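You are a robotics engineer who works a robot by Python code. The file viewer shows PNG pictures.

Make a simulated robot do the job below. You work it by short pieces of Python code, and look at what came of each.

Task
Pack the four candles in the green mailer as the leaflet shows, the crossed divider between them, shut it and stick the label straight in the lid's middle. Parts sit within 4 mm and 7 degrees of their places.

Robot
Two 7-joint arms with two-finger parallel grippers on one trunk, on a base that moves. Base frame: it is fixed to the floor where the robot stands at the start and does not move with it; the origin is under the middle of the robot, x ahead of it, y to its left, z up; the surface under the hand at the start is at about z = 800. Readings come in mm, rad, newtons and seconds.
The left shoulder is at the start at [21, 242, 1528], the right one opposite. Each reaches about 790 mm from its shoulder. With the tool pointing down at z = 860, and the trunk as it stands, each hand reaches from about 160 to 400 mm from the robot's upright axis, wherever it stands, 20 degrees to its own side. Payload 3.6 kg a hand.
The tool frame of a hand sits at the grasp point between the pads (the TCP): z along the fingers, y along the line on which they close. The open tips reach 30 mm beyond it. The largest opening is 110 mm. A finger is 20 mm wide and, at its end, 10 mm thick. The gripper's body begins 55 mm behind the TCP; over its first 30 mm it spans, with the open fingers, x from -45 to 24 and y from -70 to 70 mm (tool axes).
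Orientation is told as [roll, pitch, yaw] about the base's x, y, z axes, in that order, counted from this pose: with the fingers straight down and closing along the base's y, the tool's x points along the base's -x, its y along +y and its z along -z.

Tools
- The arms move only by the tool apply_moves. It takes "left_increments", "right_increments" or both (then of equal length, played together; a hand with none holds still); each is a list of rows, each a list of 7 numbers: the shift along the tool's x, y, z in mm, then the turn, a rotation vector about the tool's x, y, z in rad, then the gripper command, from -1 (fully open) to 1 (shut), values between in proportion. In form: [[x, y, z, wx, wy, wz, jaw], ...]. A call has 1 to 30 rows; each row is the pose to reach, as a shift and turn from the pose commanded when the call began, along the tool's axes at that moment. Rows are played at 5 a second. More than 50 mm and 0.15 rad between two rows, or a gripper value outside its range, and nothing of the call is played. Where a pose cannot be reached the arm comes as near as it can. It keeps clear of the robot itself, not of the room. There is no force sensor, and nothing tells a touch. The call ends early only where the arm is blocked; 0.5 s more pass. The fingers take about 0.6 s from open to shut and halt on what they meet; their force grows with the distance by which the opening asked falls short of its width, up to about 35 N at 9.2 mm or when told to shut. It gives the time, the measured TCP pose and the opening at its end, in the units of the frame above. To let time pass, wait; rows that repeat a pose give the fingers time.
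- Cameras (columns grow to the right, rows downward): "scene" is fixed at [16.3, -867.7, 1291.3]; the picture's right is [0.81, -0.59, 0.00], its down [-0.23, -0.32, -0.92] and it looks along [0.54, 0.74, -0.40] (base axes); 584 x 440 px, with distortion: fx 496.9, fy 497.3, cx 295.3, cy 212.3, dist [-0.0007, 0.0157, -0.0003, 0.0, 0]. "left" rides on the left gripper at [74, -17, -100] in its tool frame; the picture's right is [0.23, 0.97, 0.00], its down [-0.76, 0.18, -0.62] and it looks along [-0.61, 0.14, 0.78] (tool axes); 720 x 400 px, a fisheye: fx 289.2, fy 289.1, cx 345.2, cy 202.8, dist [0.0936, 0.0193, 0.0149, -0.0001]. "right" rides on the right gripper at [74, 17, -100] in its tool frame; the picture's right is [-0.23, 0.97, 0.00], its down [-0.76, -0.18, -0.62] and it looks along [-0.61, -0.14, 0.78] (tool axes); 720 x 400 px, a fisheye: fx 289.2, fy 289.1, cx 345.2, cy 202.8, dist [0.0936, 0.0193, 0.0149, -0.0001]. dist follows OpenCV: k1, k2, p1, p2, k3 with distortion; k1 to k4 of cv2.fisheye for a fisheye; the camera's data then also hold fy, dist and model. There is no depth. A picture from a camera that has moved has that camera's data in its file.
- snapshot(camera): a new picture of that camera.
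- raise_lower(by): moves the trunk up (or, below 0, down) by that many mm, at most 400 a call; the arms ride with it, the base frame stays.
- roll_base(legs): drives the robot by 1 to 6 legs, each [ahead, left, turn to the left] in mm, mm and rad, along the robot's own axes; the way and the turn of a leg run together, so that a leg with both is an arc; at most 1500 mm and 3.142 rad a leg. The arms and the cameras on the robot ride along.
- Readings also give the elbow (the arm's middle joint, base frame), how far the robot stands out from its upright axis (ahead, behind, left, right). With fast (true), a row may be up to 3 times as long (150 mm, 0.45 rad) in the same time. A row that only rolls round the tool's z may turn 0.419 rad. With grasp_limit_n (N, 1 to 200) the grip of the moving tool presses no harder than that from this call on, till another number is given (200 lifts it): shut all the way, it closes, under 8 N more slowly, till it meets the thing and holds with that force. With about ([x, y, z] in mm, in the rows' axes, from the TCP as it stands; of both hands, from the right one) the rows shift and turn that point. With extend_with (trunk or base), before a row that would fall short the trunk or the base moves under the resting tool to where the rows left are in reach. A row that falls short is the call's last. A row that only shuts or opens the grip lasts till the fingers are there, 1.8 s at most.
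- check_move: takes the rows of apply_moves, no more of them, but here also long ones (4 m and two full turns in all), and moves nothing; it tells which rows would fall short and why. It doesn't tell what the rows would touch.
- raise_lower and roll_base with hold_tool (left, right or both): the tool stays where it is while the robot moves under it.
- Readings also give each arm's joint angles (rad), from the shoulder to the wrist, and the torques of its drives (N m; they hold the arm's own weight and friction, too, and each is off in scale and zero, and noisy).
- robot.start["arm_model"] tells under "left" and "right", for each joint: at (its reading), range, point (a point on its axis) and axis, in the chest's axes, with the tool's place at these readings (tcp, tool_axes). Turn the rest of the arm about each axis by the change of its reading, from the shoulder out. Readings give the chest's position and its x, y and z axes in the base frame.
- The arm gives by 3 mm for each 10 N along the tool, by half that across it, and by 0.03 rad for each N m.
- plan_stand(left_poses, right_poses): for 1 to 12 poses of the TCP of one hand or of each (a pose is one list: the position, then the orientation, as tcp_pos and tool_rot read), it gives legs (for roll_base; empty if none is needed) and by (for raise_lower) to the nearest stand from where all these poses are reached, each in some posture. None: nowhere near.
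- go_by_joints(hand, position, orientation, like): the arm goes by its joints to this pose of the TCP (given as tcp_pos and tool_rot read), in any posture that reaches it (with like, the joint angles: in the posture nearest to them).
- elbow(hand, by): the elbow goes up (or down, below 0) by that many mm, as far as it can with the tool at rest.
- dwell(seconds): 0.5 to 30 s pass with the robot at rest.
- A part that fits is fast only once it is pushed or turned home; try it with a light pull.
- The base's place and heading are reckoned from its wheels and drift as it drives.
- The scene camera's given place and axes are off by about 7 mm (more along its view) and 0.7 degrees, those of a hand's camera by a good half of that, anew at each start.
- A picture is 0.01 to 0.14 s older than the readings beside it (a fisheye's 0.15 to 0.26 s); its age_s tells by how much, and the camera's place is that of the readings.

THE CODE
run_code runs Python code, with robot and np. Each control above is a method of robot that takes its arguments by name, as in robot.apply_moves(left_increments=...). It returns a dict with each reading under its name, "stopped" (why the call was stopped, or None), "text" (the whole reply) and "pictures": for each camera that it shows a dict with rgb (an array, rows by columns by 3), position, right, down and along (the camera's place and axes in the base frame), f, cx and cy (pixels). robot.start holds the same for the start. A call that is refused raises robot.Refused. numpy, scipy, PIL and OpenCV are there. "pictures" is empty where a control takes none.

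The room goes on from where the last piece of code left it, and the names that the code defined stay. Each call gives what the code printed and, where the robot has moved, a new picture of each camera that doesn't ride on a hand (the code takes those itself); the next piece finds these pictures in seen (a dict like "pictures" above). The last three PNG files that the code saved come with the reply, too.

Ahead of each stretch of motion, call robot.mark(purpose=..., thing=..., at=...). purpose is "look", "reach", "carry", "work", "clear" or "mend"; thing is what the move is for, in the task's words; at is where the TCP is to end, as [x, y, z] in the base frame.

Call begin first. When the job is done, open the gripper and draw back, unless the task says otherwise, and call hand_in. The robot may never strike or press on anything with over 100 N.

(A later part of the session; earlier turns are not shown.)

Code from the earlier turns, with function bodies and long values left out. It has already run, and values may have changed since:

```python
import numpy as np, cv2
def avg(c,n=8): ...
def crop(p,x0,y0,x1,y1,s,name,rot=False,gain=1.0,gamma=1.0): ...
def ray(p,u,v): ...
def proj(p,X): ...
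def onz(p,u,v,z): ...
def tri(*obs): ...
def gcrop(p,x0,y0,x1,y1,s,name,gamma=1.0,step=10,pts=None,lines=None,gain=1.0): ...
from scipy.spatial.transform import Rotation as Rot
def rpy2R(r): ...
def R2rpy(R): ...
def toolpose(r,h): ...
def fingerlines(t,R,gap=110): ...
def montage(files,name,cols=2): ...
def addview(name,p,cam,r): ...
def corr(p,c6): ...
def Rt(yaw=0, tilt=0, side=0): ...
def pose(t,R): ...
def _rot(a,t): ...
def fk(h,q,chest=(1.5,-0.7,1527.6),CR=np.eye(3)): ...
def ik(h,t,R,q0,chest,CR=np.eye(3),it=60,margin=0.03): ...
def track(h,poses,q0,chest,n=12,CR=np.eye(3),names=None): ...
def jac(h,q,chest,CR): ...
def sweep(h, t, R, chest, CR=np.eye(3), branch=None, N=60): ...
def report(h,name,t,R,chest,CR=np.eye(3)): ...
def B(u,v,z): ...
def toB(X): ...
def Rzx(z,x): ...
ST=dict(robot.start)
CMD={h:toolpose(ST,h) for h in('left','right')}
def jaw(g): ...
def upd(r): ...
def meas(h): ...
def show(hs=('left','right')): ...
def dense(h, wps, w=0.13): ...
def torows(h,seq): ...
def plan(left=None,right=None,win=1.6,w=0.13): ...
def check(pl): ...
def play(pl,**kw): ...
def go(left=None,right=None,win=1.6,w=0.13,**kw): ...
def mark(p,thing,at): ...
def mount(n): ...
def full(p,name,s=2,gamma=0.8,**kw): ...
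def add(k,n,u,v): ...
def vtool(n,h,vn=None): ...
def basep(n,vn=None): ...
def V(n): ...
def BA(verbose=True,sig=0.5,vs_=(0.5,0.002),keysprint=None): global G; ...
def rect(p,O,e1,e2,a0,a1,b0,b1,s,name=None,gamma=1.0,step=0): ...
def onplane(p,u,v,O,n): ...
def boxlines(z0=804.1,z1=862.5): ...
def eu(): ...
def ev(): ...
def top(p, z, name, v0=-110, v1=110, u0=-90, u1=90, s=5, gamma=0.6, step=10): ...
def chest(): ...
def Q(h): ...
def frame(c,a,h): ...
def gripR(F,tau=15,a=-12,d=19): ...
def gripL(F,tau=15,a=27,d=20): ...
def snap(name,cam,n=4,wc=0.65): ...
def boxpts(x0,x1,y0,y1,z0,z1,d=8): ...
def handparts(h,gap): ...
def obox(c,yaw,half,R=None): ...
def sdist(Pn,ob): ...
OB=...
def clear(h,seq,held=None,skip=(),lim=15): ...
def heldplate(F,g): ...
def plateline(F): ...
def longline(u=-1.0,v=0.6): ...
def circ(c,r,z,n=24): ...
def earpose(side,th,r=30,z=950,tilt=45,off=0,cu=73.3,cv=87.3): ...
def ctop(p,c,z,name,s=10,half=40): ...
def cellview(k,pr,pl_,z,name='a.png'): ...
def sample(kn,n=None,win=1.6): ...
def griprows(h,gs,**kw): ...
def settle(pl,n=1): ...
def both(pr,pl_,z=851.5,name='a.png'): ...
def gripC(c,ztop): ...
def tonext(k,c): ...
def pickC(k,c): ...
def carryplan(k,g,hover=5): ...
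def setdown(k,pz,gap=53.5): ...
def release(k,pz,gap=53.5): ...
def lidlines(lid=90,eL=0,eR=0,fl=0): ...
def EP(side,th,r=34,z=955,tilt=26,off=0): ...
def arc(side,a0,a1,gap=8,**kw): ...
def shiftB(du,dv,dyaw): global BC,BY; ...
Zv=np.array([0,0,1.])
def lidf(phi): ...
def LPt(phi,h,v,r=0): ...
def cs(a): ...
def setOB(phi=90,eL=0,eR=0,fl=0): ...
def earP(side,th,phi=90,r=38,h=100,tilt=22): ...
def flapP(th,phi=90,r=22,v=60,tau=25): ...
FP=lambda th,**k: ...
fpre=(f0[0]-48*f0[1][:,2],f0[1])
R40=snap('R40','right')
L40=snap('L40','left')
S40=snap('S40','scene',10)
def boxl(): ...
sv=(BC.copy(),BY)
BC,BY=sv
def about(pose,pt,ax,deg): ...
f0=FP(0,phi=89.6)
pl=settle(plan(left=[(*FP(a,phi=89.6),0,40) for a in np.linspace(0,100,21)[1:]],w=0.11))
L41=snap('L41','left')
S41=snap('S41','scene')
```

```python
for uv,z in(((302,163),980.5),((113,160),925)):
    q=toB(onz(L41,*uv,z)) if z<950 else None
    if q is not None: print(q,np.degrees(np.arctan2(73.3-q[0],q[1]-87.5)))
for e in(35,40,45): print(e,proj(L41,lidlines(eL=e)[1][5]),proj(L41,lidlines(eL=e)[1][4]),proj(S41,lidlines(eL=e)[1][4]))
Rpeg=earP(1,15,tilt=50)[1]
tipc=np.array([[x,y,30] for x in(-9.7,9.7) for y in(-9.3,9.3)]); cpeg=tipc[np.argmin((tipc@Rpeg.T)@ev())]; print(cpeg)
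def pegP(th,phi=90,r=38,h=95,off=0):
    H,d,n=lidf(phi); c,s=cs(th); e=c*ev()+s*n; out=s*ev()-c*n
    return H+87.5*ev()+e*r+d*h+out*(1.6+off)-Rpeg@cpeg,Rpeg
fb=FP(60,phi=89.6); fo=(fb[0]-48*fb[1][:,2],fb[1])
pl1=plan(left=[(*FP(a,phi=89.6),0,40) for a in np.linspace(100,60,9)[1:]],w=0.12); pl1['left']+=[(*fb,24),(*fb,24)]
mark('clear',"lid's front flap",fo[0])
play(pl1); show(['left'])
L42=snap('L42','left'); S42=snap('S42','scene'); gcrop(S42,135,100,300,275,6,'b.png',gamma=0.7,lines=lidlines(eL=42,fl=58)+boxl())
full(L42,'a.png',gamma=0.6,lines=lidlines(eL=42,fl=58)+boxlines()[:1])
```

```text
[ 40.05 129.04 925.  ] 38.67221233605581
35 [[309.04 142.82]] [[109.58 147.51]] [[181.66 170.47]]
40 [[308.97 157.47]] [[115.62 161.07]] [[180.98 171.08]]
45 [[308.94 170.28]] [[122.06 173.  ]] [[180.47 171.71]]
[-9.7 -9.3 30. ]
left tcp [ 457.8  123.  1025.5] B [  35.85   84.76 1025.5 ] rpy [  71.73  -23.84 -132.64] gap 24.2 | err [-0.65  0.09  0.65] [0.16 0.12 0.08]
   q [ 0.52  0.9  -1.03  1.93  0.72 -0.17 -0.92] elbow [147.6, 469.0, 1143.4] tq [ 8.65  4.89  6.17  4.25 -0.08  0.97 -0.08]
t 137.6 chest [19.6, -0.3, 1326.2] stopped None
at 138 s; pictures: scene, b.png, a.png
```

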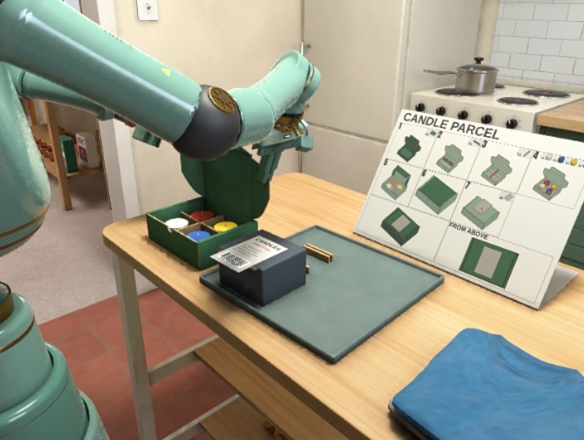

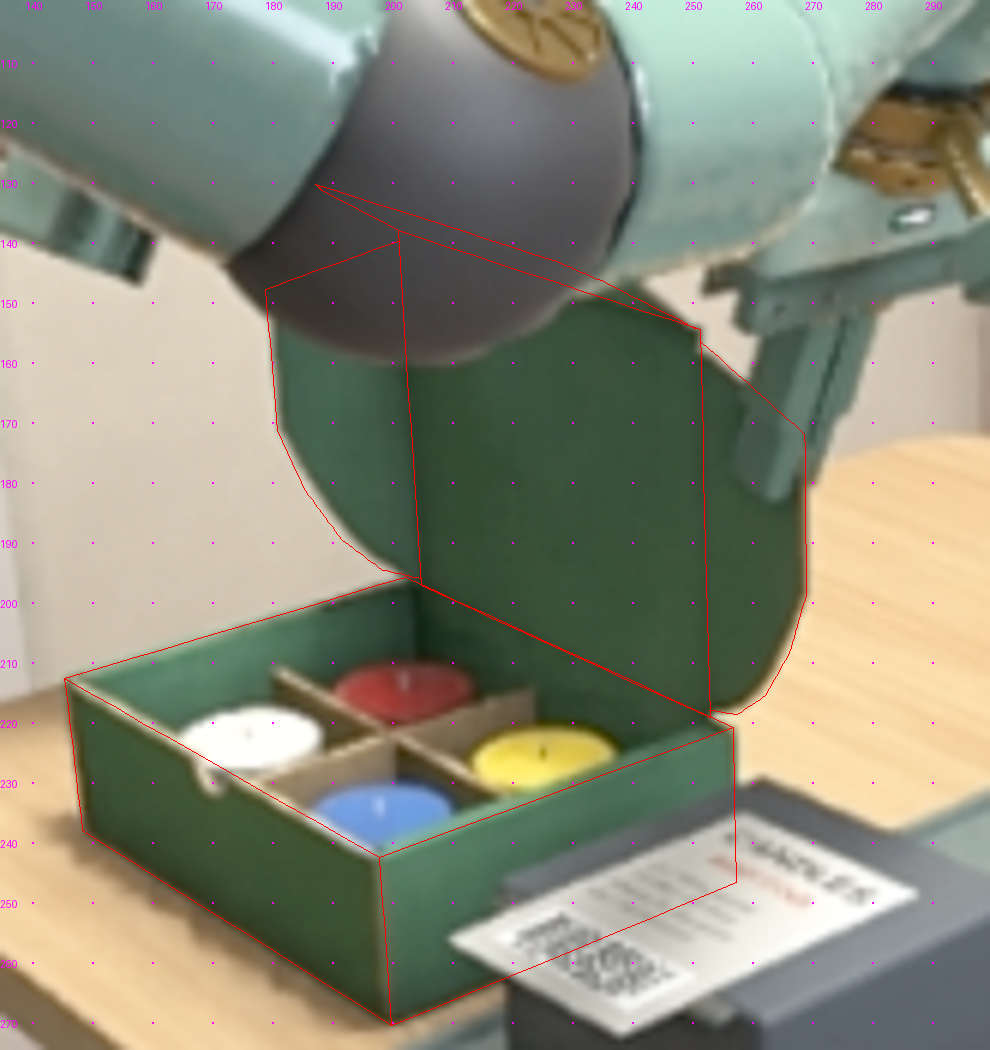

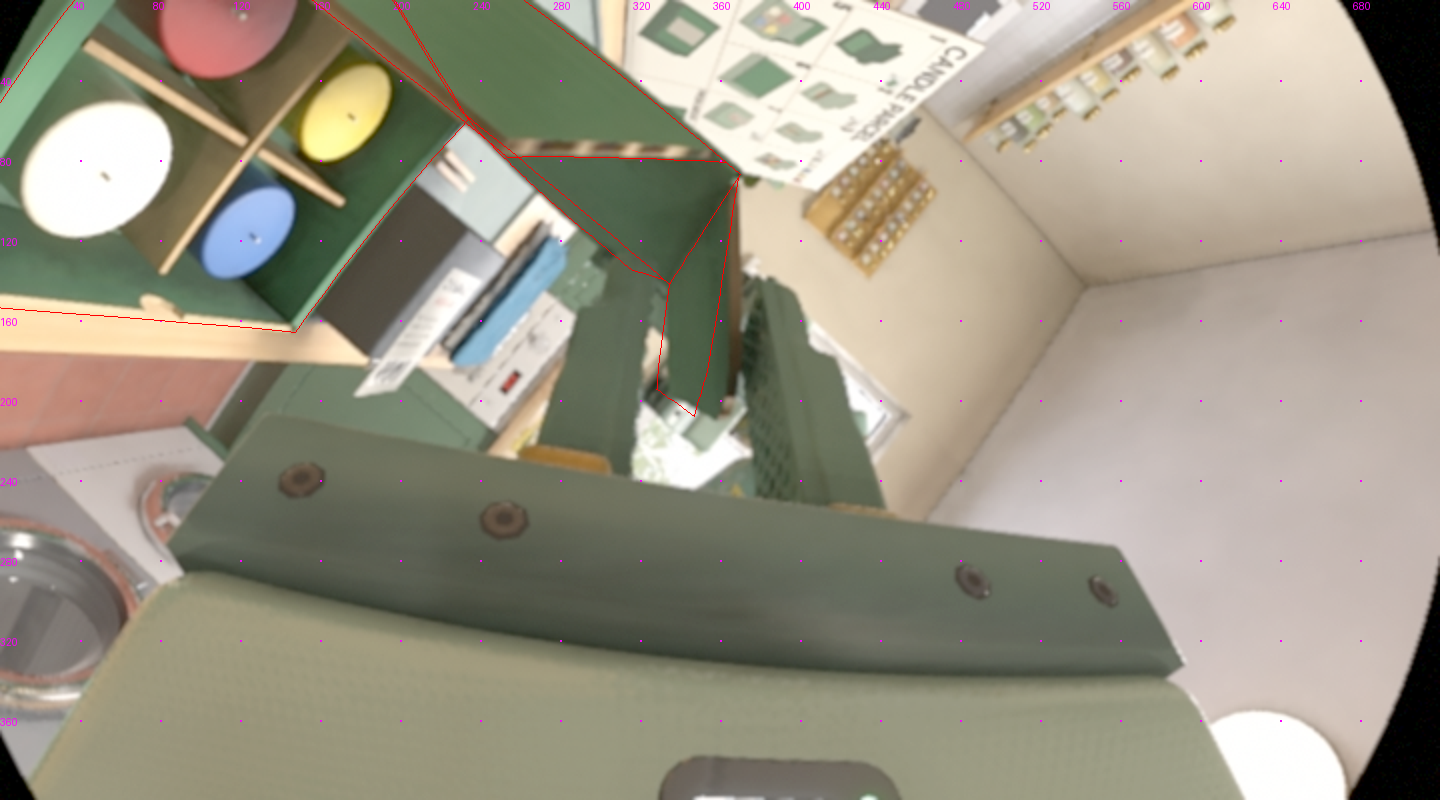

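```python
setOB(90,39,0,45)
pp0=pegP(39,off=8)
pl=plan(left=[(fb[0]-15*fb[1][:,2],fb[1],36,12),(fb[0]-55*fb[1][:,2],fb[1],36,25),(pp0[0]+25*ev()+[0,0,25],Rpeg,0,35),(*pp0,0,18)])
clear('left',pl['left']); check(pl)
mark('reach',"lid's left side flap",pp0[0])
play(settle(pl)); show(['left'])
L43=snap('L43','left'); S43=snap('S43','scene'); R43=snap('R43','right')
full(L43,'a.png',gamma=0.6,lines=lidlines(eL=39,fl=45)+boxlines()[:1]); gcrop(S43,135,100,300,275,6,'b.png',gamma=0.7,lines=lidlines(eL=39,fl=45)+boxl())
```

```text
left 15 rows; near: {('f1', 'flap'): (-1.4, 0), ('f2', 'earL2'): (7.3, 14), ('f2', 'earL1'): (7.9, 14)}
15 rows: every row is in reach
left tcp [469.2 194.9 970.3] B [ 57.57 154.24 970.3 ] rpy [  0.   -49.73 -66.75] gap 0.0 | err [-0.77  0.43  0.95] [ 0.25  0.11 -0.1 ]
   q [ 1.    0.98 -1.48  1.66  2.07 -0.55 -0.85] elbow [199.3, 483.4, 1213.4] tq [10.12  3.93  7.06  2.33  0.14  0.59  0.03]
t 141.0 chest [19.0, 1.1, 1328.5] stopped None
at 141 s; pictures: scene, a.png, b.png
```

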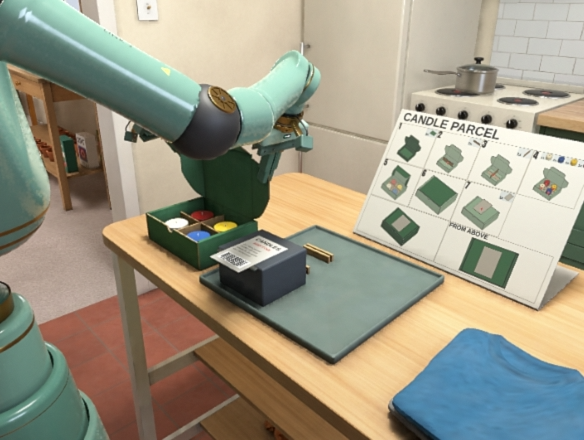

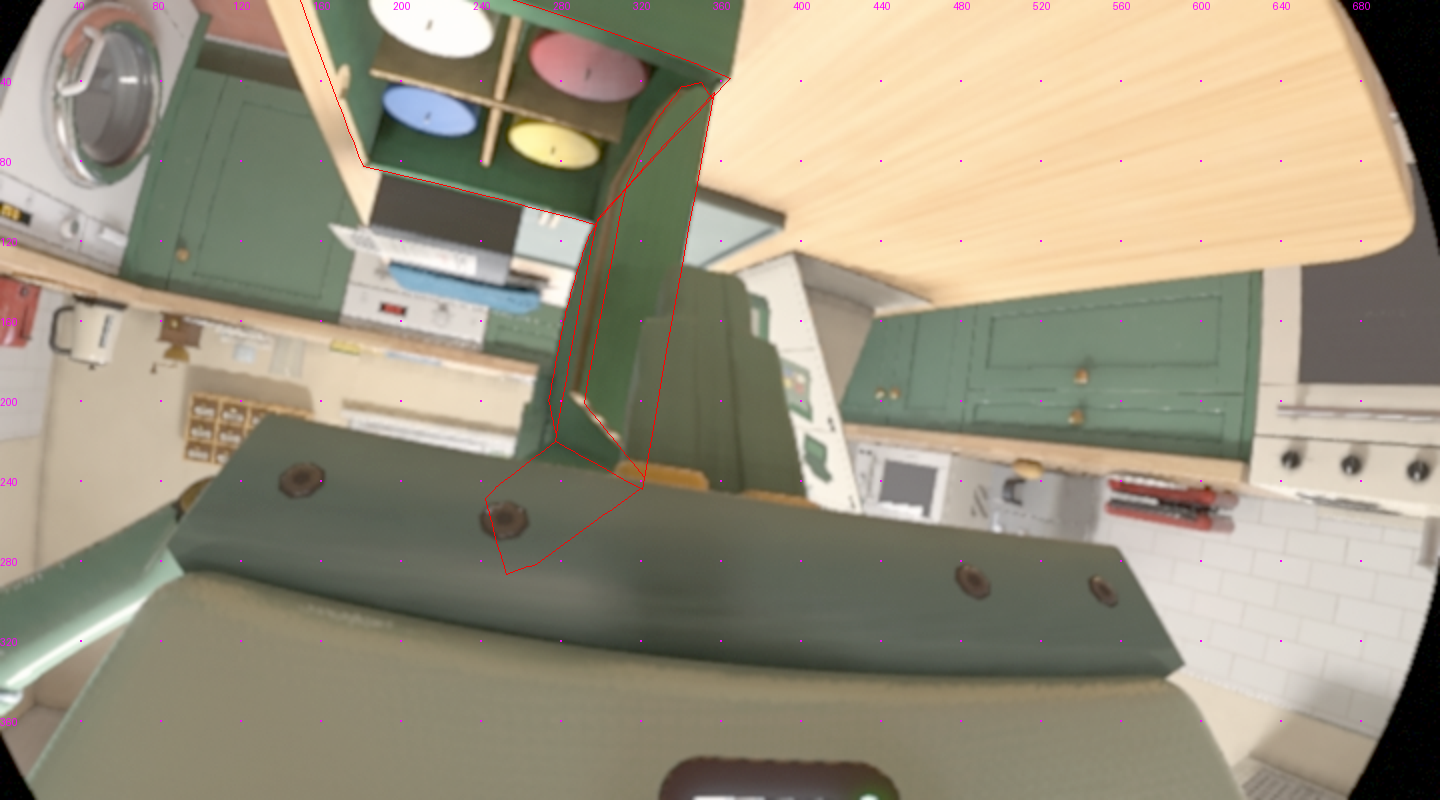

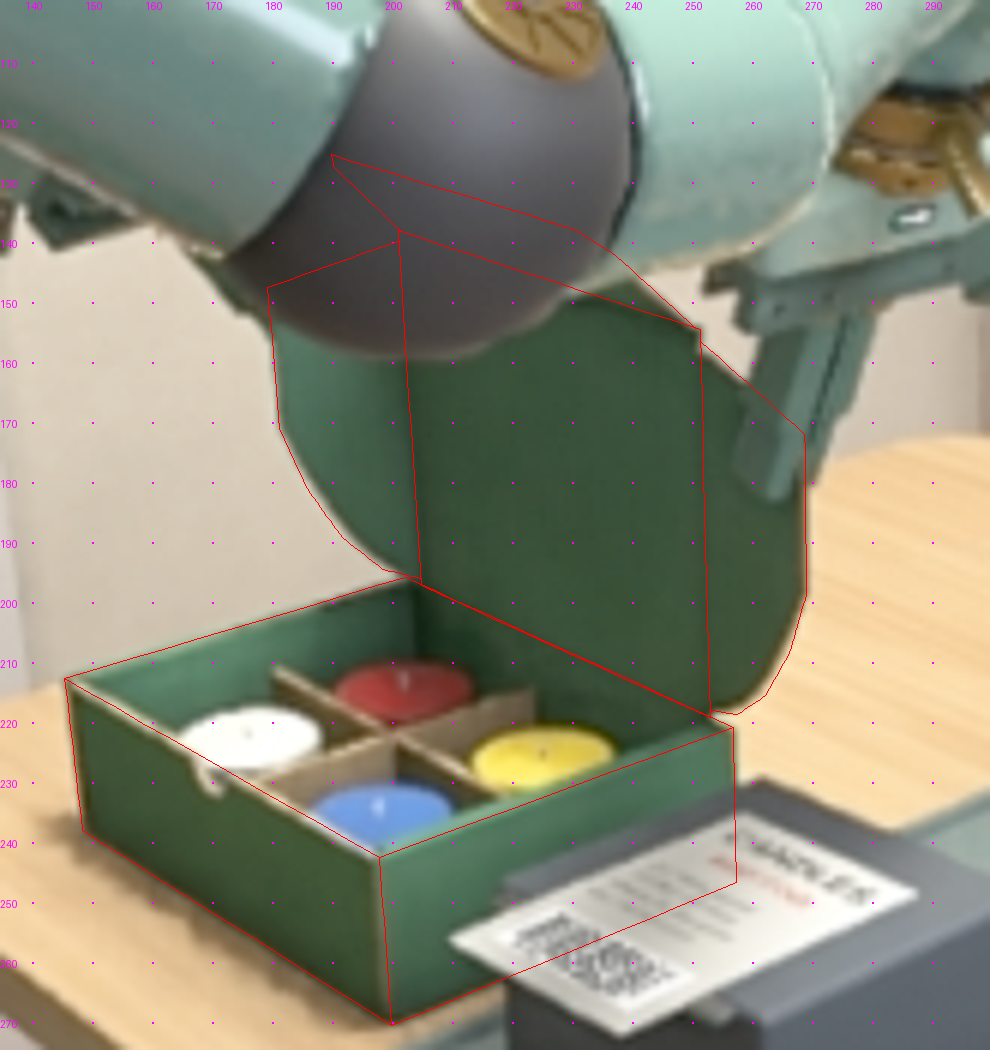

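```python
import inspect
show()
print(CMD)
```

```text
left tcp [469.2 194.9 970.3] B [ 57.57 154.24 970.3 ] rpy [  0.   -49.73 -66.75] gap 0.0 | err [-0.77  0.43  0.95] [ 0.25  0.11 -0.1 ]
   q [ 1.    0.98 -1.48  1.66  2.07 -0.55 -0.85] elbow [199.3, 483.4, 1213.4] tq [10.12  3.93  7.06  2.33  0.14  0.59  0.03]
right tcp [526.7 -91.4 988.8] B [  72.88 -137.37  988.8 ] rpy [ -0.06 -21.94  98.09] gap 1.7 | err [ 0.07 -1.95 -1.52] [-0.05 -0.06 -0.28]
   q [ 0.95  0.29 -0.87  1.2   1.72 -1.83 -0.51] elbow [289.3, -308.8, 1150.3] tq [16.61 -0.74  5.51  4.97  0.42  0.18 -0.07]
t 141.0 chest [19.0, 1.1, 1328.5] stopped None
{'left': (array([469.97, 194.47, 969.35]), array([[-0.25,  0.92,  0.3 ],
       [ 0.59,  0.4 , -0.7 ],
       [-0.77,  0.  , -0.64]])), 'right': (array([526.63, -89.45, 990.32]), array([[ 0.13, -0.99, -0.05],
       [-0.92, -0.15,  0.37],
       [-0.37,  0.  , -0.93]]))}
at 141 s; pictures: none, as the robot has not moved
```

```python
print(Rpeg, list(OB))
S=snap('s141','scene'); L=snap('l141','left'); Rr=snap('r141','right')
full(S,'a.png',s=2,lines=lidlines(90,42,0,45)+boxlines())
full(L,'b.png',s=2,lines=lidlines(90,42,0,45)+boxlines())
full(Rr,'c.png',s=2,lines=lidlines(90,42,0,45)+boxlines())
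```

```text
[[-0.25  0.92  0.3 ]
 [ 0.59  0.4  -0.7 ]
 [-0.77  0.   -0.64]] ['table', 'disp', 'label', 'front', 'back', 'wallL', 'wallR', 'long', 'short', 'flap', 'earL0', 'earL1', 'earL2', 'earR0', 'earR1', 'earR2', 'candles', 'lid']
at 141 s; pictures: a.png, b.png, c.png
```

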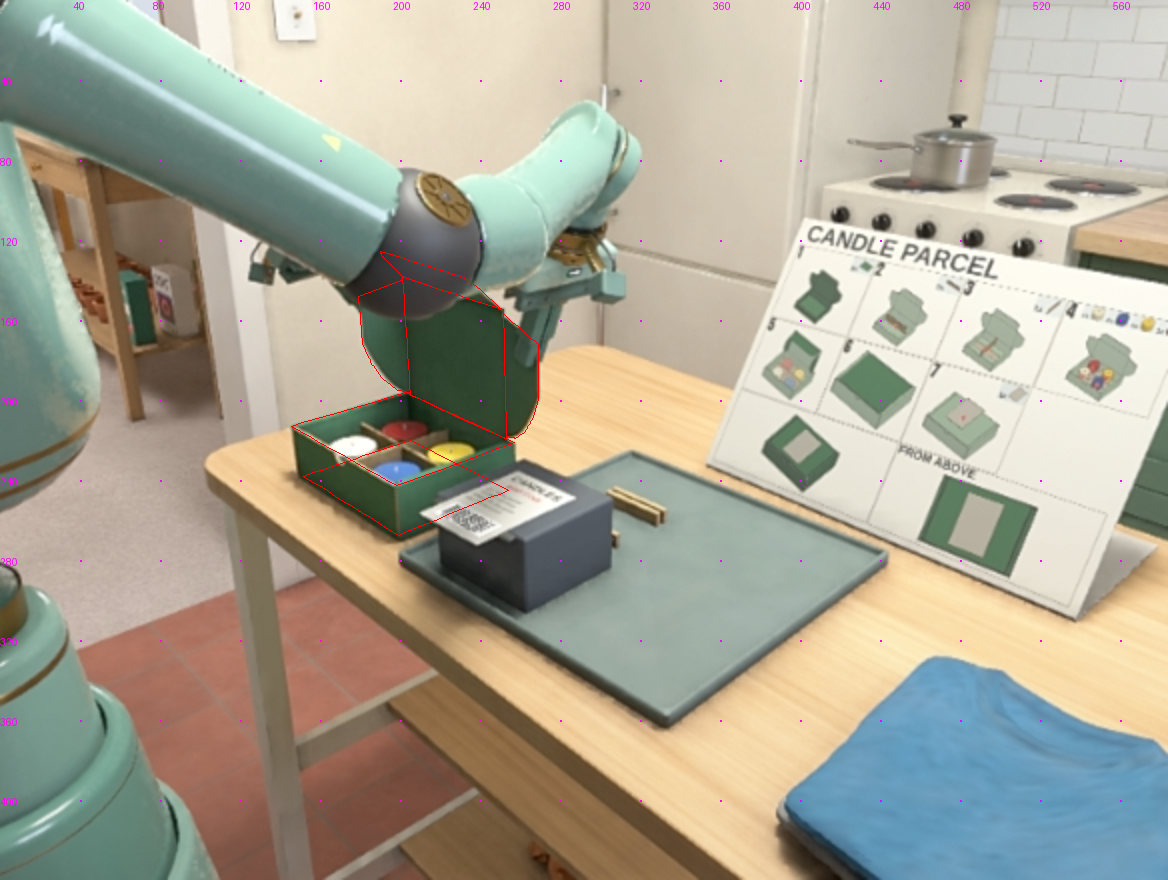

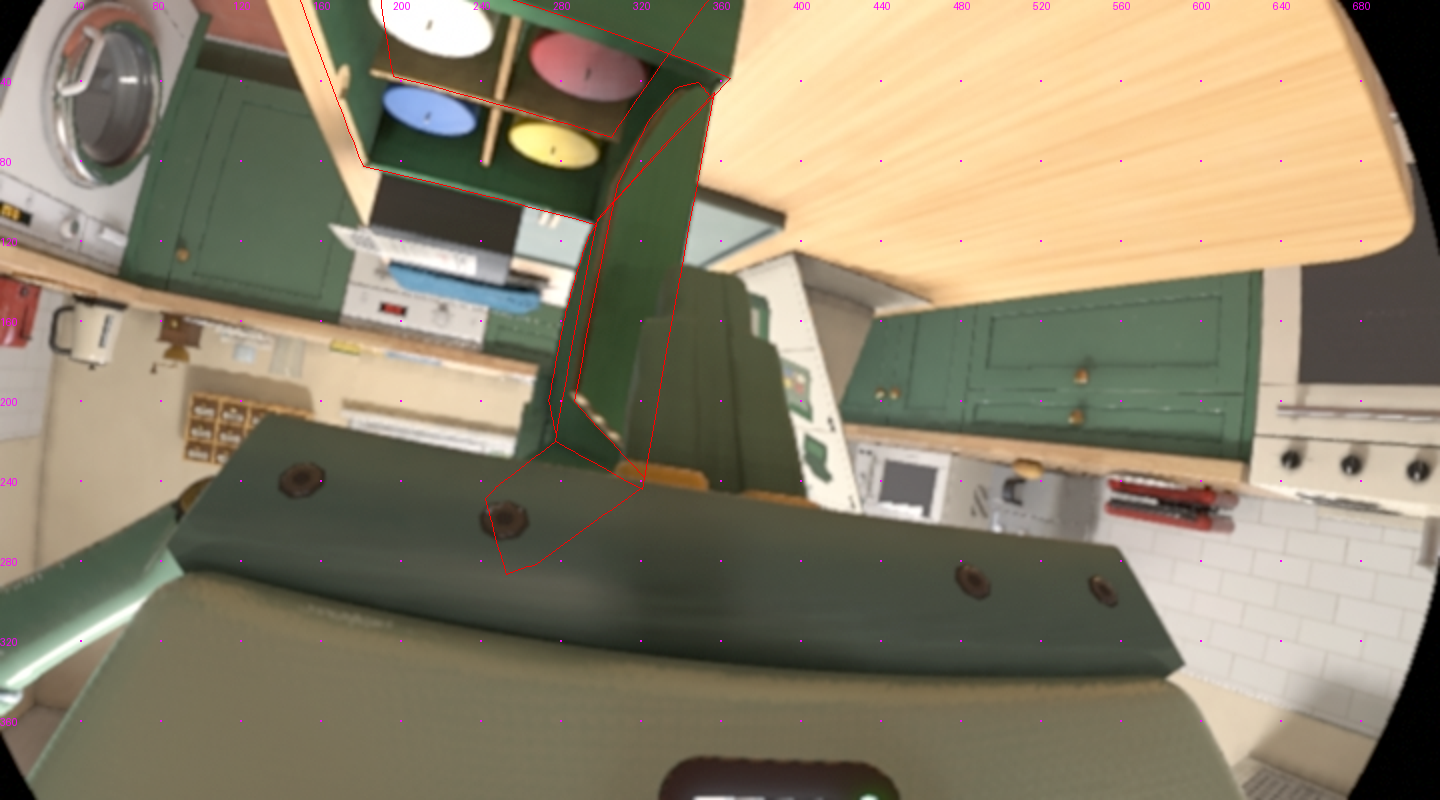

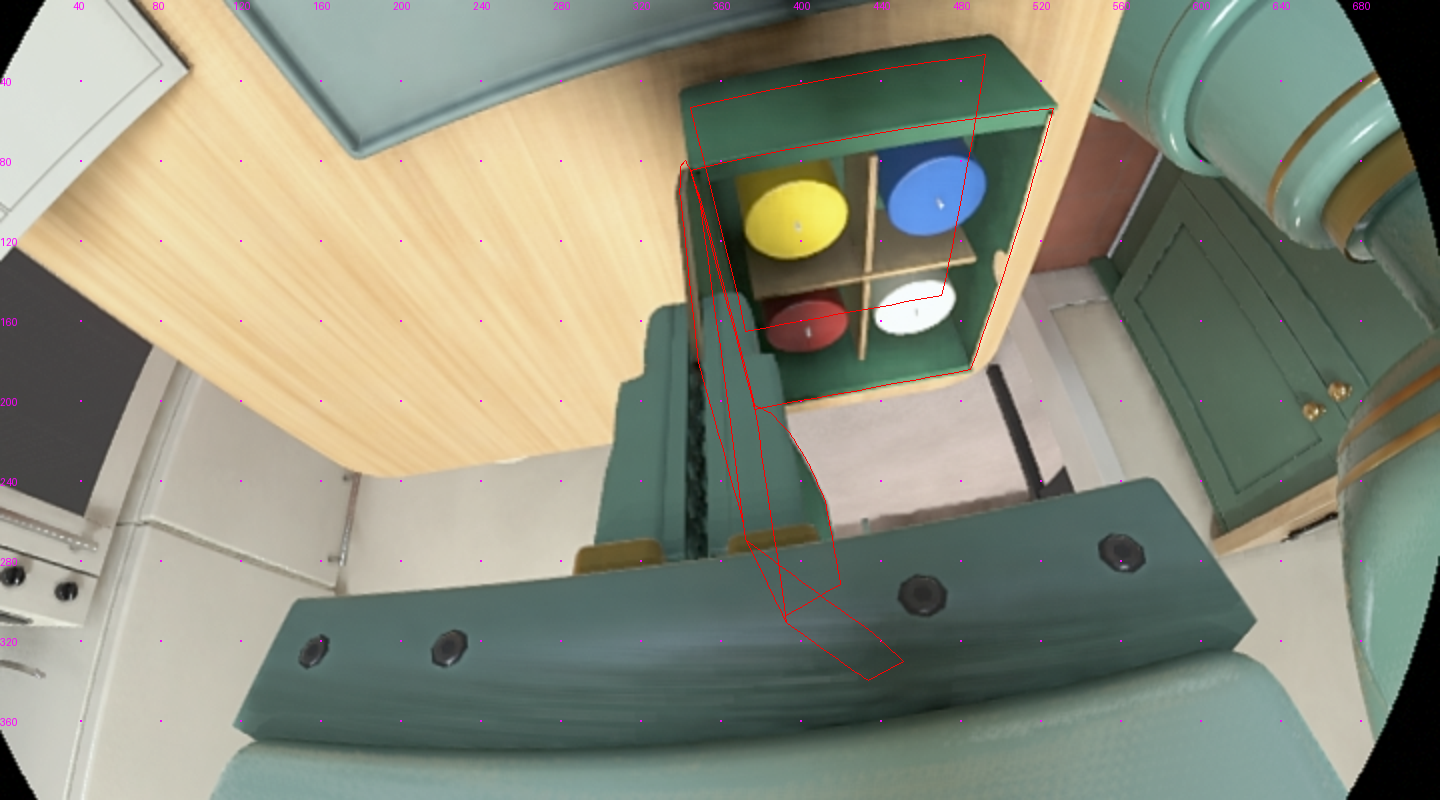

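```python
print(cpeg)
P0=CMD['right']; crR=B(73.3,-87.5,900)
RP=lambda th,phi=90: about(about(P0,crR,Zv,-th),B(73.3,0,862.5),ev(),-(90-phi))
for th,phi in((0,90),(91,90),(91,50)):
    a=RP(th,phi); b=earP(-1,th,phi); print(th,phi,toB(a[0]),toB(b[0]),np.degrees(Rot.from_matrix(a[1]@b[1].T).as_rotvec()))
for fl in(38,45,50):
  for th in(30,60,80,91):
    setOB(90,42,th,fl); print(fl,th,end=' '); clear('right',[(*RP(th),1.7)],skip=('earR0','earR1','earR2'))
for phi in(70,60,50,40,35,30):
    setOB(phi,92,91,42); print(phi,end=' '); clear('right',[(*RP(91,phi),1.7)],skip=('earR0','earR1','earR2')); clear('left',[(*pegP(92,phi),0)],skip=())
rw=[(*RP(th),None,18) for th in np.linspace(0,91,14)[1:]]
lw=[(*pegP(42,off=1),None,4,2.5)]+[(*pegP(th),None,4) for th in np.linspace(42,90,9)[1:]]
pl=plan(left=lw,right=rw,w=0.11); check(pl)
```

```text
[-9.7 -9.3 30. ]
0 90 [  73.1  -135.44  990.32] [  73.3  -136.74  990.32] [-0.  0.  0.]
91 90 [ 25.37 -86.46 990.32] [ 24.07 -86.64 990.32] [ 0. -0.  0.]
91 50 [-45.57 -86.46 929.61] [-46.57 -86.64 928.77] [ 0. -0.  0.]
38 30 right 1 rows; near: {}
38 60 right 1 rows; near: {('body', 'flap'): (10.9, 0)}
38 80 right 1 rows; near: {('body', 'flap'): (8.0, 0)}
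38 91 right 1 rows; near: {('body', 'flap'): (7.8, 0)}
45 30 right 1 rows; near: {}
45 60 right 1 rows; near: {('body', 'flap'): (12.6, 0)}
45 80 right 1 rows; near: {('body', 'flap'): (10.1, 0)}
45 91 right 1 rows; near: {('body', 'flap'): (9.4, 0)}
50 30 right 1 rows; near: {}
50 60 right 1 rows; near: {('body', 'flap'): (14.6, 0)}
50 80 right 1 rows; near: {('f1', 'flap'): (14.7, 0), ('body', 'flap'): (12.4, 0)}
50 91 right 1 rows; near: {('f1', 'flap'): (12.9, 0), ('f2', 'flap'): (14.2, 0), ('body', 'flap'): (11.0, 0)}
70 right 1 rows; near: {('body', 'flap'): (8.4, 0)}
left 1 rows; near: {('f1', 'earL0'): (5.3, 0), ('f1', 'earL1'): (1.9, 0), ('f1', 'earL2'): (6.0, 0), ('f2', 'earL0'): (12.5, 0), ('f2', 'earL1'): (0.8, 0), ('f2', 'earL2'): (-0.3, 0)}
60 right 1 rows; near: {('body', 'flap'): (8.4, 0)}
left 1 rows; near: {('f1', 'earL0'): (6.2, 0), ('f1', 'earL1'): (1.9, 0), ('f1', 'earL2'): (5.4, 0), ('f2', 'earL0'): (13.1, 0), ('f2', 'earL1'): (0.8, 0), ('f2', 'earL2'): (-0.4, 0)}
50 right 1 rows; near: {('body', 'flap'): (8.4, 0)}
left 1 rows; near: {('f1', 'earL0'): (7.7, 0), ('f1', 'earL1'): (2.0, 0), ('f1', 'earL2'): (4.6, 0), ('f2', 'earL0'): (13.6, 0), ('f2', 'earL1'): (0.8, 0), ('f2', 'earL2'): (-0.4, 0)}
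40 right 1 rows; near: {('body', 'flap'): (8.4, 0)}
left 1 rows; near: {('f1', 'earL0'): (9.7, 0), ('f1', 'earL1'): (2.0, 0), ('f1', 'earL2'): (3.7, 0), ('f2', 'earL0'): (14.2, 0), ('f2', 'earL1'): (0.8, 0), ('f2', 'earL2'): (-0.4, 0)}
35 right 1 rows; near: {('body', 'flap'): (8.4, 0)}
left 1 rows; near: {('f1', 'wallL'): (8.3, 0), ('f1', 'earL0'): (10.9, 0), ('f1', 'earL1'): (2.0, 0), ('f1', 'earL2'): (3.2, 0), ('f2', 'wallL'): (7.8, 0), ('f2', 'earL0'): (14.5, 0), ('f2', 'earL1'): (0.9, 0), ('f2', 'earL2'): (-0.4, 0)}
30 right 1 rows; near: {('f1', 'front'): (13.4, 0), ('f1', 'wallR'): (9.3, 0), ('f2', 'front'): (13.2, 0), ('f2', 'wallR'): (7.7, 0), ('body', 'flap'): (8.4, 0), ('cam', 'table'): (-1.5, 0)}
left 1 rows; near: {('f1', 'wallL'): (2.8, 0), ('f1', 'earL0'): (12.0, 0), ('f1', 'earL1'): (2.1, 0), ('f1', 'earL2'): (2.7, 0), ('f2', 'wallL'): (0.5, 0), ('f2', 'earL0'): (14.7, 0), ('f2', 'earL1'): (1.1, 0), ('f2', 'earL2'): (-0.4, 0)}
17 rows: every row is in reach
at 141 s; pictures: scene
```

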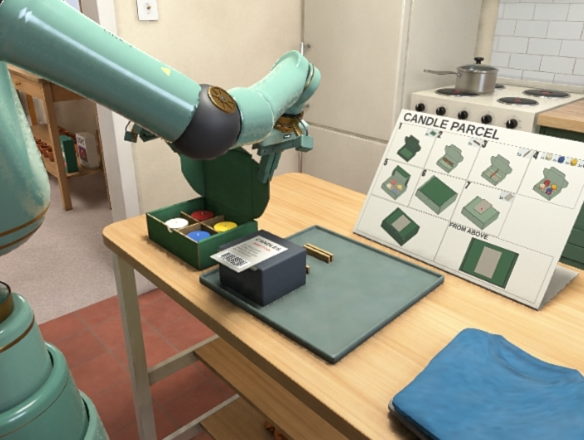

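```python
mark('work','side flaps of the mailer',RP(91)[0])
r=play(settle(pl)); show()
S=snap('s_f1','scene'); L=snap('l_f1','left'); Rr=snap('r_f1','right')
ls=lidlines(90,90,91,43)+boxlines()
gcrop(S,135,100,300,275,6,'a.png',gamma=0.7,lines=ls)
full(L,'b.png',s=2,lines=ls)
full(Rr,'c.png',s=2,lines=ls)
```

```text
left tcp [452.8 158.1 971.5] B [ 36.   120.21 971.5 ] rpy [  0.06 -49.73 -66.86] gap 0.0 | err [-0.79  0.38  2.15] [ 0.26  0.07 -0.17]
   q [ 1.05  0.95 -1.58  1.75  1.82 -0.45 -0.61] elbow [213.8, 478.2, 1216.6] tq [10.68  2.    7.6   3.24  0.28  0.88 -0.01]
right tcp [473.6 -48.4 990.3] B [ 26.59 -87.12 990.3 ] rpy [ -0.06 -22.17   7.28] gap 1.7 | err [ 1.3  -0.47 -0.02] [-0.03 -0.18 -0.09]
   q [ 0.72  0.23 -0.95  1.71  1.07 -2.03  1.53] elbow [245.5, -289.3, 1095.7] tq [13.03 -3.49  4.74  6.02  0.04  0.33 -0.12]
t 144.7 chest [19.2, 0.5, 1327.5] stopped None
at 145 s; pictures: scene, a.png, b.png, c.png
```

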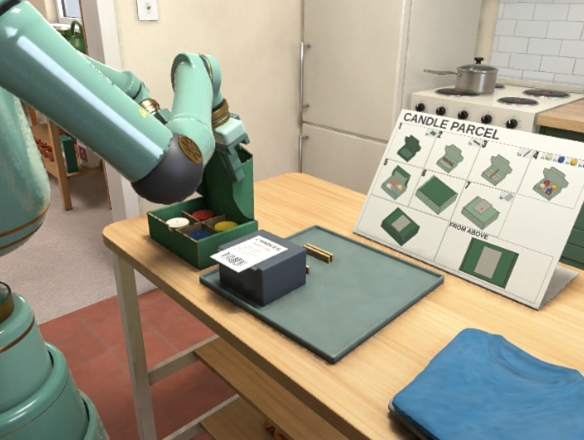

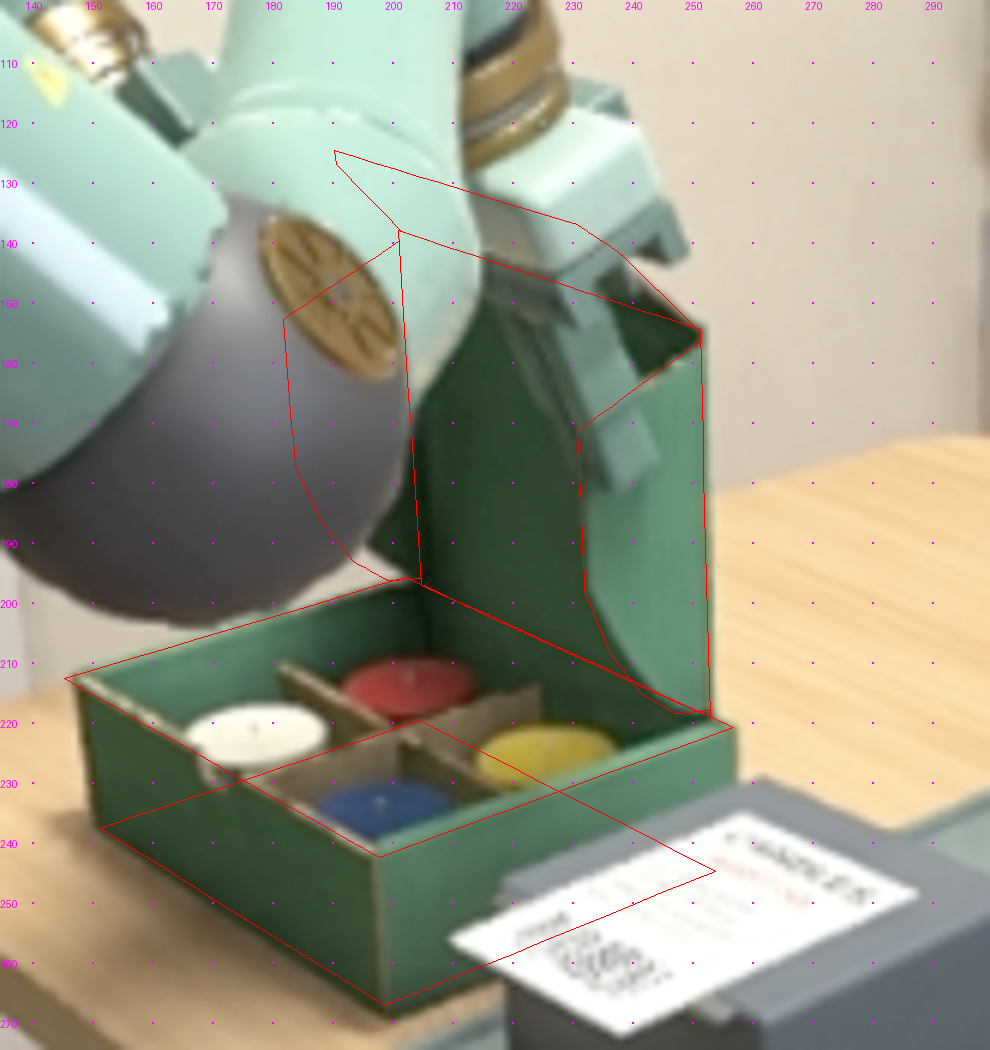

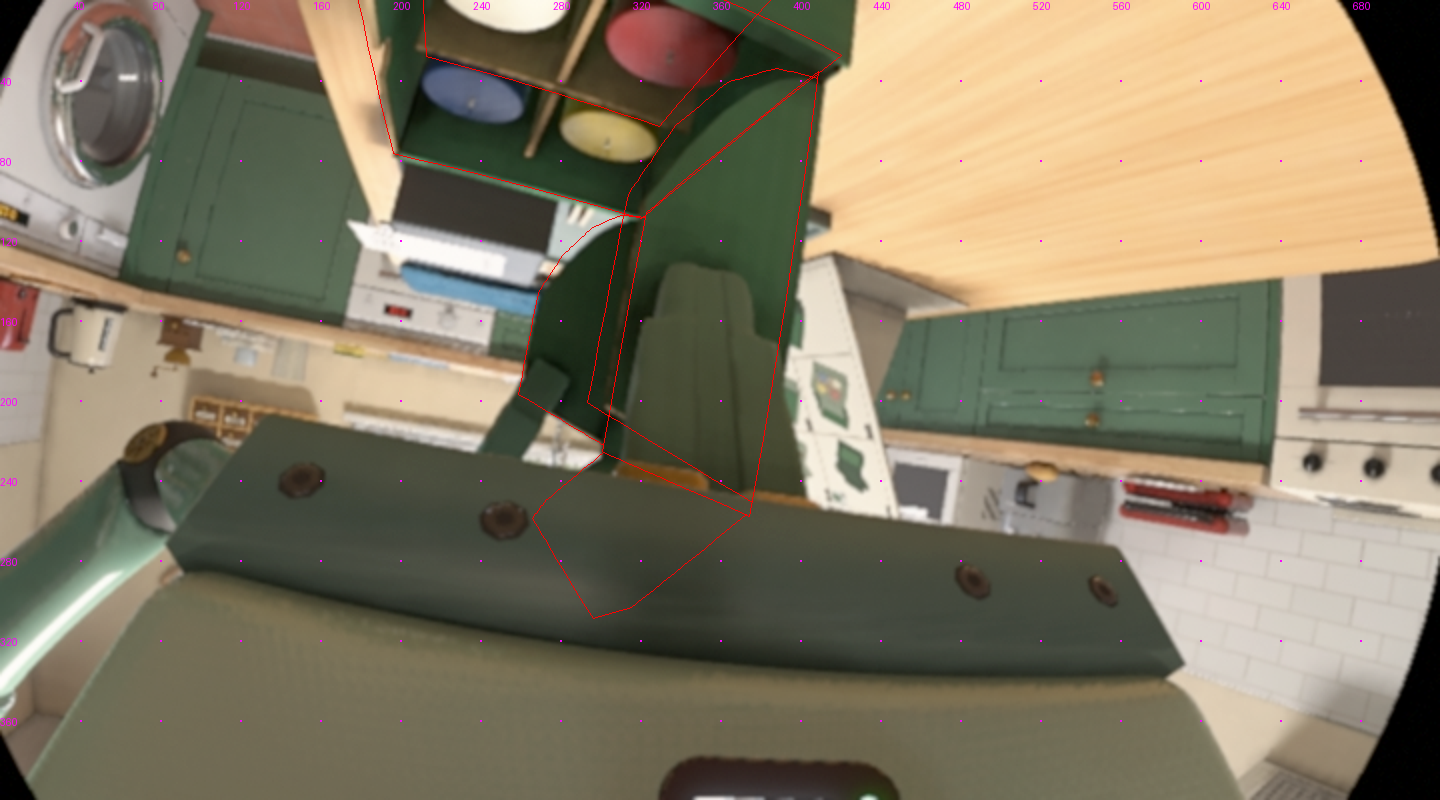

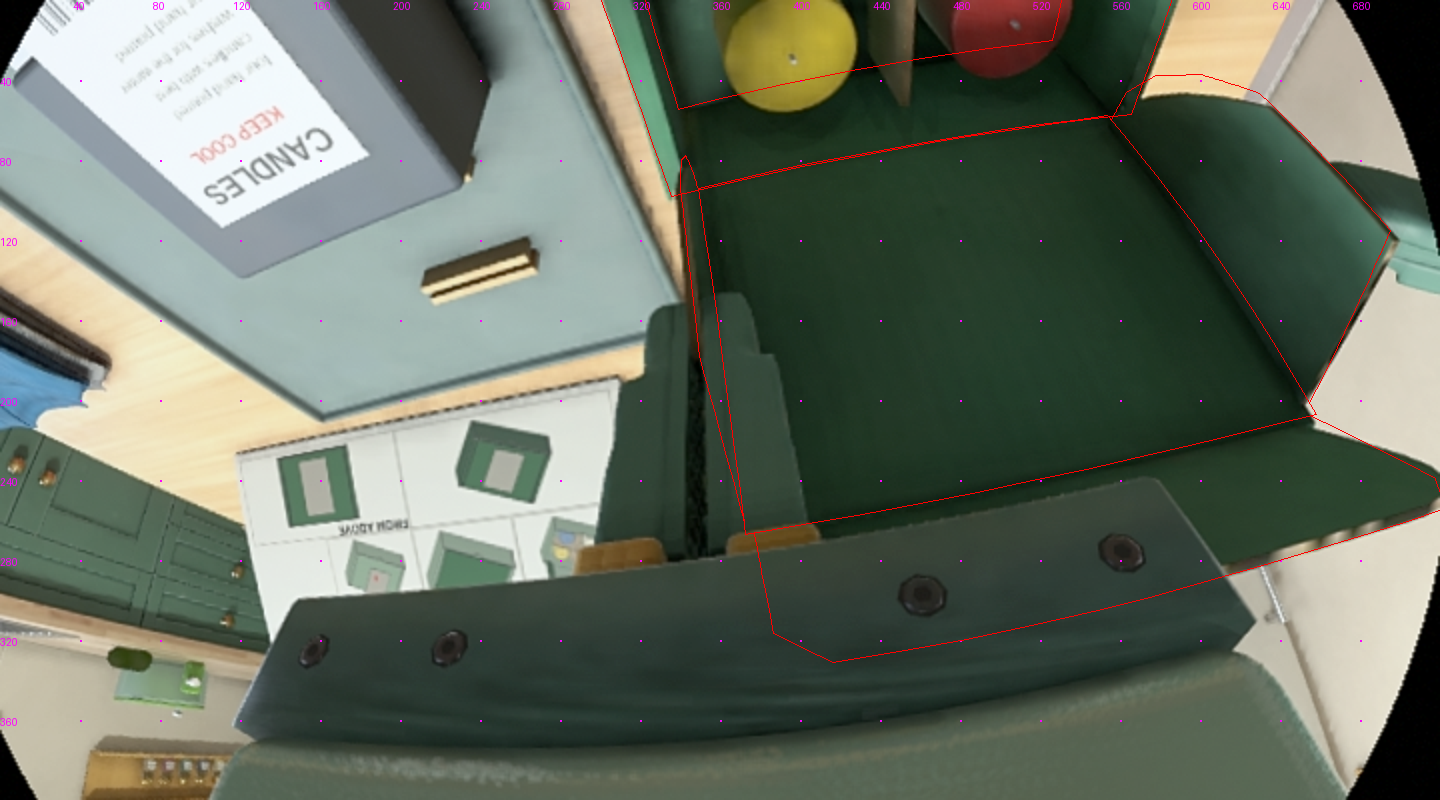

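```python
gcrop(L,270,20,440,270,4,'a.png',gamma=0.55,lines=ls)
gcrop(Rr,540,20,720,230,5,'b.png',gamma=0.55,lines=ls)
gcrop(Rr,290,20,420,200,5,'c.png',gamma=0.55,lines=ls)
```

```text
at 145 s; pictures: a.png, b.png, c.png
```

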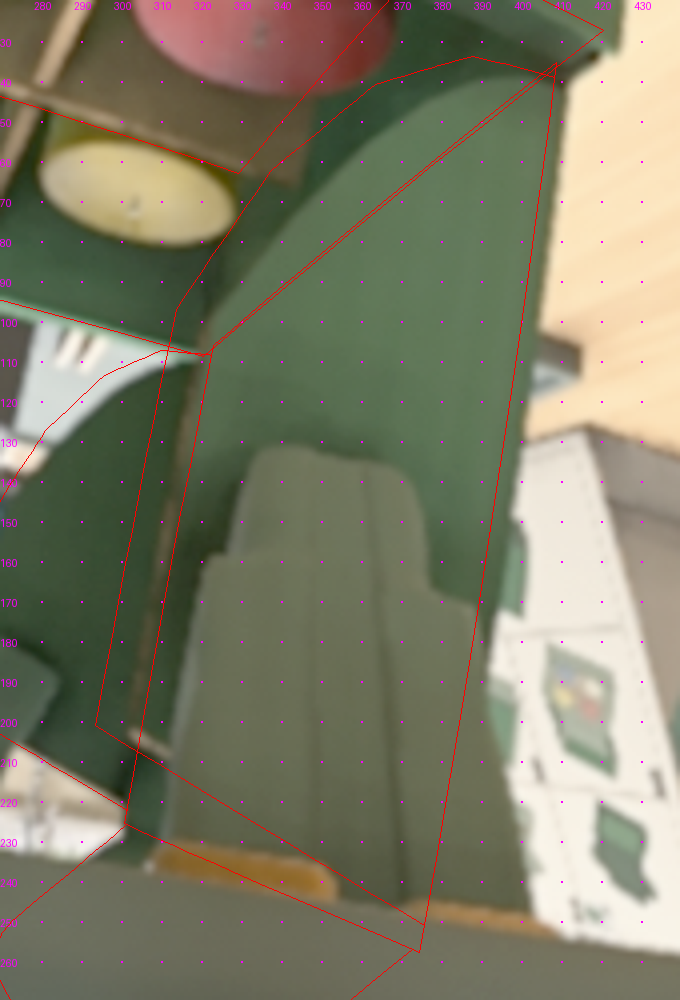

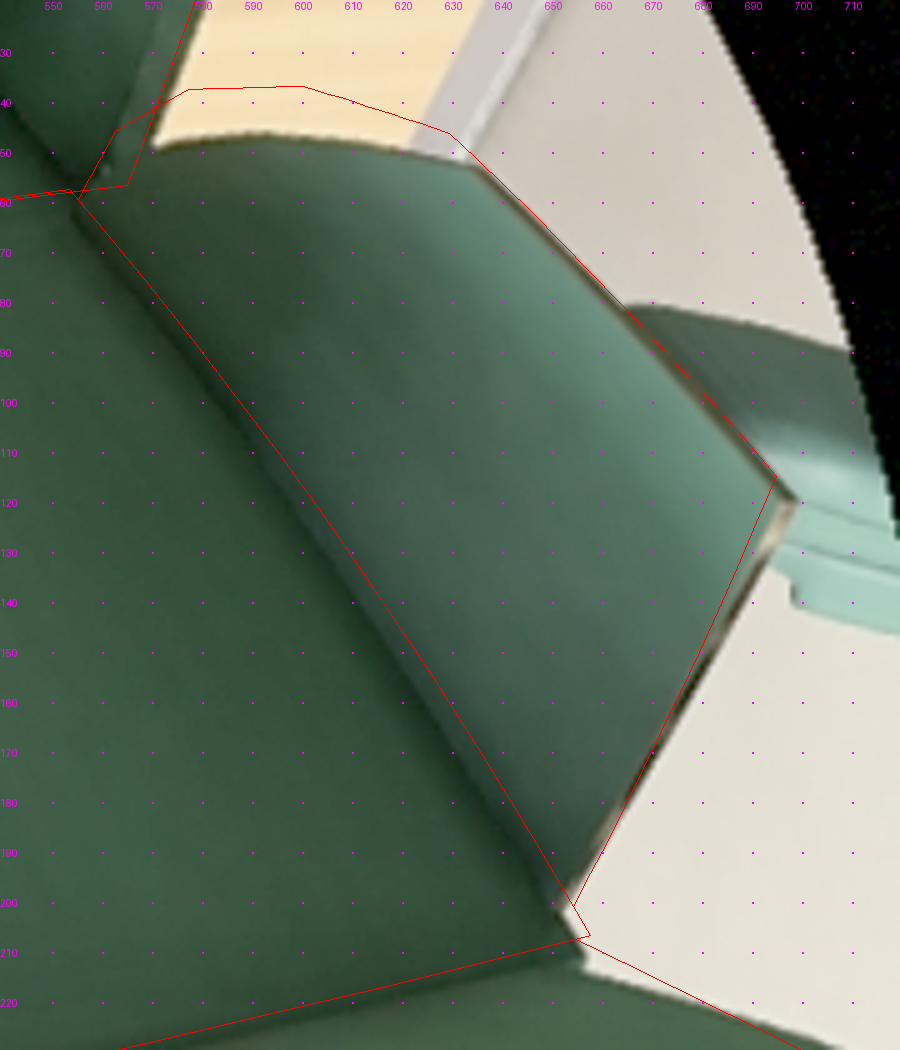

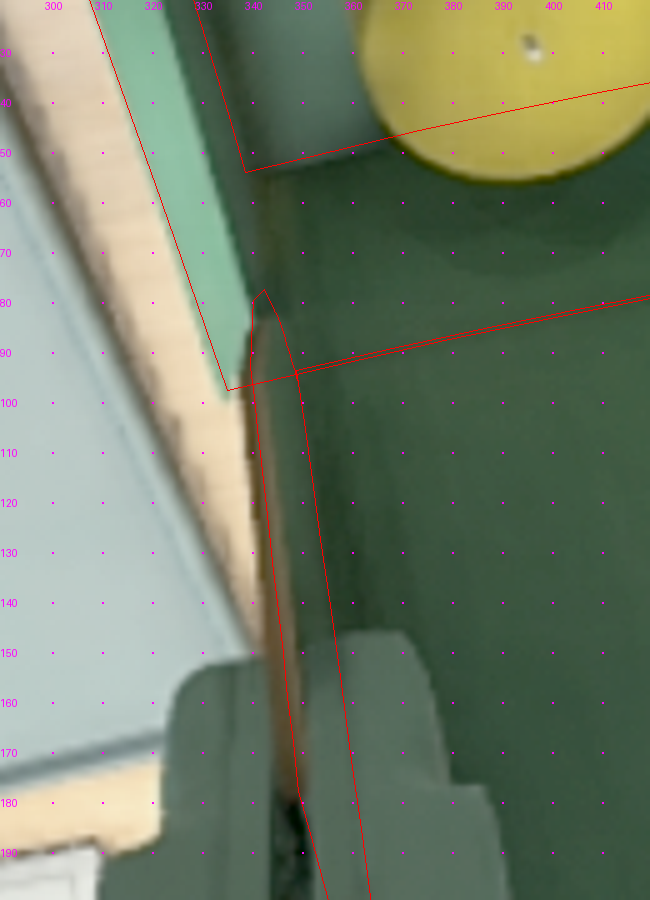

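```python
for nm,a,b in(('tip118',(303,203),(697,119)),('tip62',(321,101),(634,53))):
    X_,e=tri((L,*a),(Rr,*b)); print(nm,toB(X_),e)
# left-camera only: intersect rays with planes v=const
for v in(85,87.3,90):
    print(v,[toB(onplane(L,*a,B(0,v,0),ev())).round(1) for a in((303,203),(321,101))],[toB(onplane(Rr,*a,B(0,v,0),ev())).round(1) for a in((697,119),(634,53),(652,201))])
print(toB(CMD['left'][0]+Rpeg@cpeg))
```

```text
tip118 [ 25.13  92.3  980.7 ] [0.1, 0.1]
tip62 [ 24.71  90.84 927.  ] [0.0, 0.0]
85 [array([ 27. ,  85. , 980.7]), array([ 26.3,  85. , 924.7])] [array([ 20.4,  85. , 983.8]), array([ 21. ,  85. , 931.4]), array([  72.7,   85. , 1000.5])]
87.3 [array([ 26.4,  87.3, 980.7]), array([ 25.7,  87.3, 925.6])] [array([ 21.9,  87.3, 982.8]), array([ 22.4,  87.3, 929.7]), array([ 74.9,  87.3, 999.8])]
90 [array([ 25.7,  90. , 980.7]), array([ 25. ,  90. , 926.7])] [array([ 23.6,  90. , 981.6]), array([ 24.2,  90. , 927.6]), array([ 77.5,  90. , 998.9])]
[ 35.3  89.1 957.5]
at 145 s; pictures: none, as the robot has not moved
```

```python
top(L,862.5,'t/a.bmp',v0=-115,v1=115,u0=-90,u1=95,s=4,gamma=0.55)
top(Rr,862.5,'t/b.bmp',v0=-115,v1=115,u0=-90,u1=95,s=4,gamma=0.55)
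top(S,862.5,'t/c.bmp',v0=-115,v1=115,u0=-90,u1=95,s=4,gamma=0.55)
top(V('l141'),862.5,'t/d.bmp',v0=-115,v1=115,u0=-90,u1=95,s=4,gamma=0.55)
montage(['t/a.bmp','t/d.bmp'],'a.png',2); montage(['t/b.bmp','t/c.bmp'],'b.png',2)
```

```text
at 145 s; pictures: a.png, b.png
```

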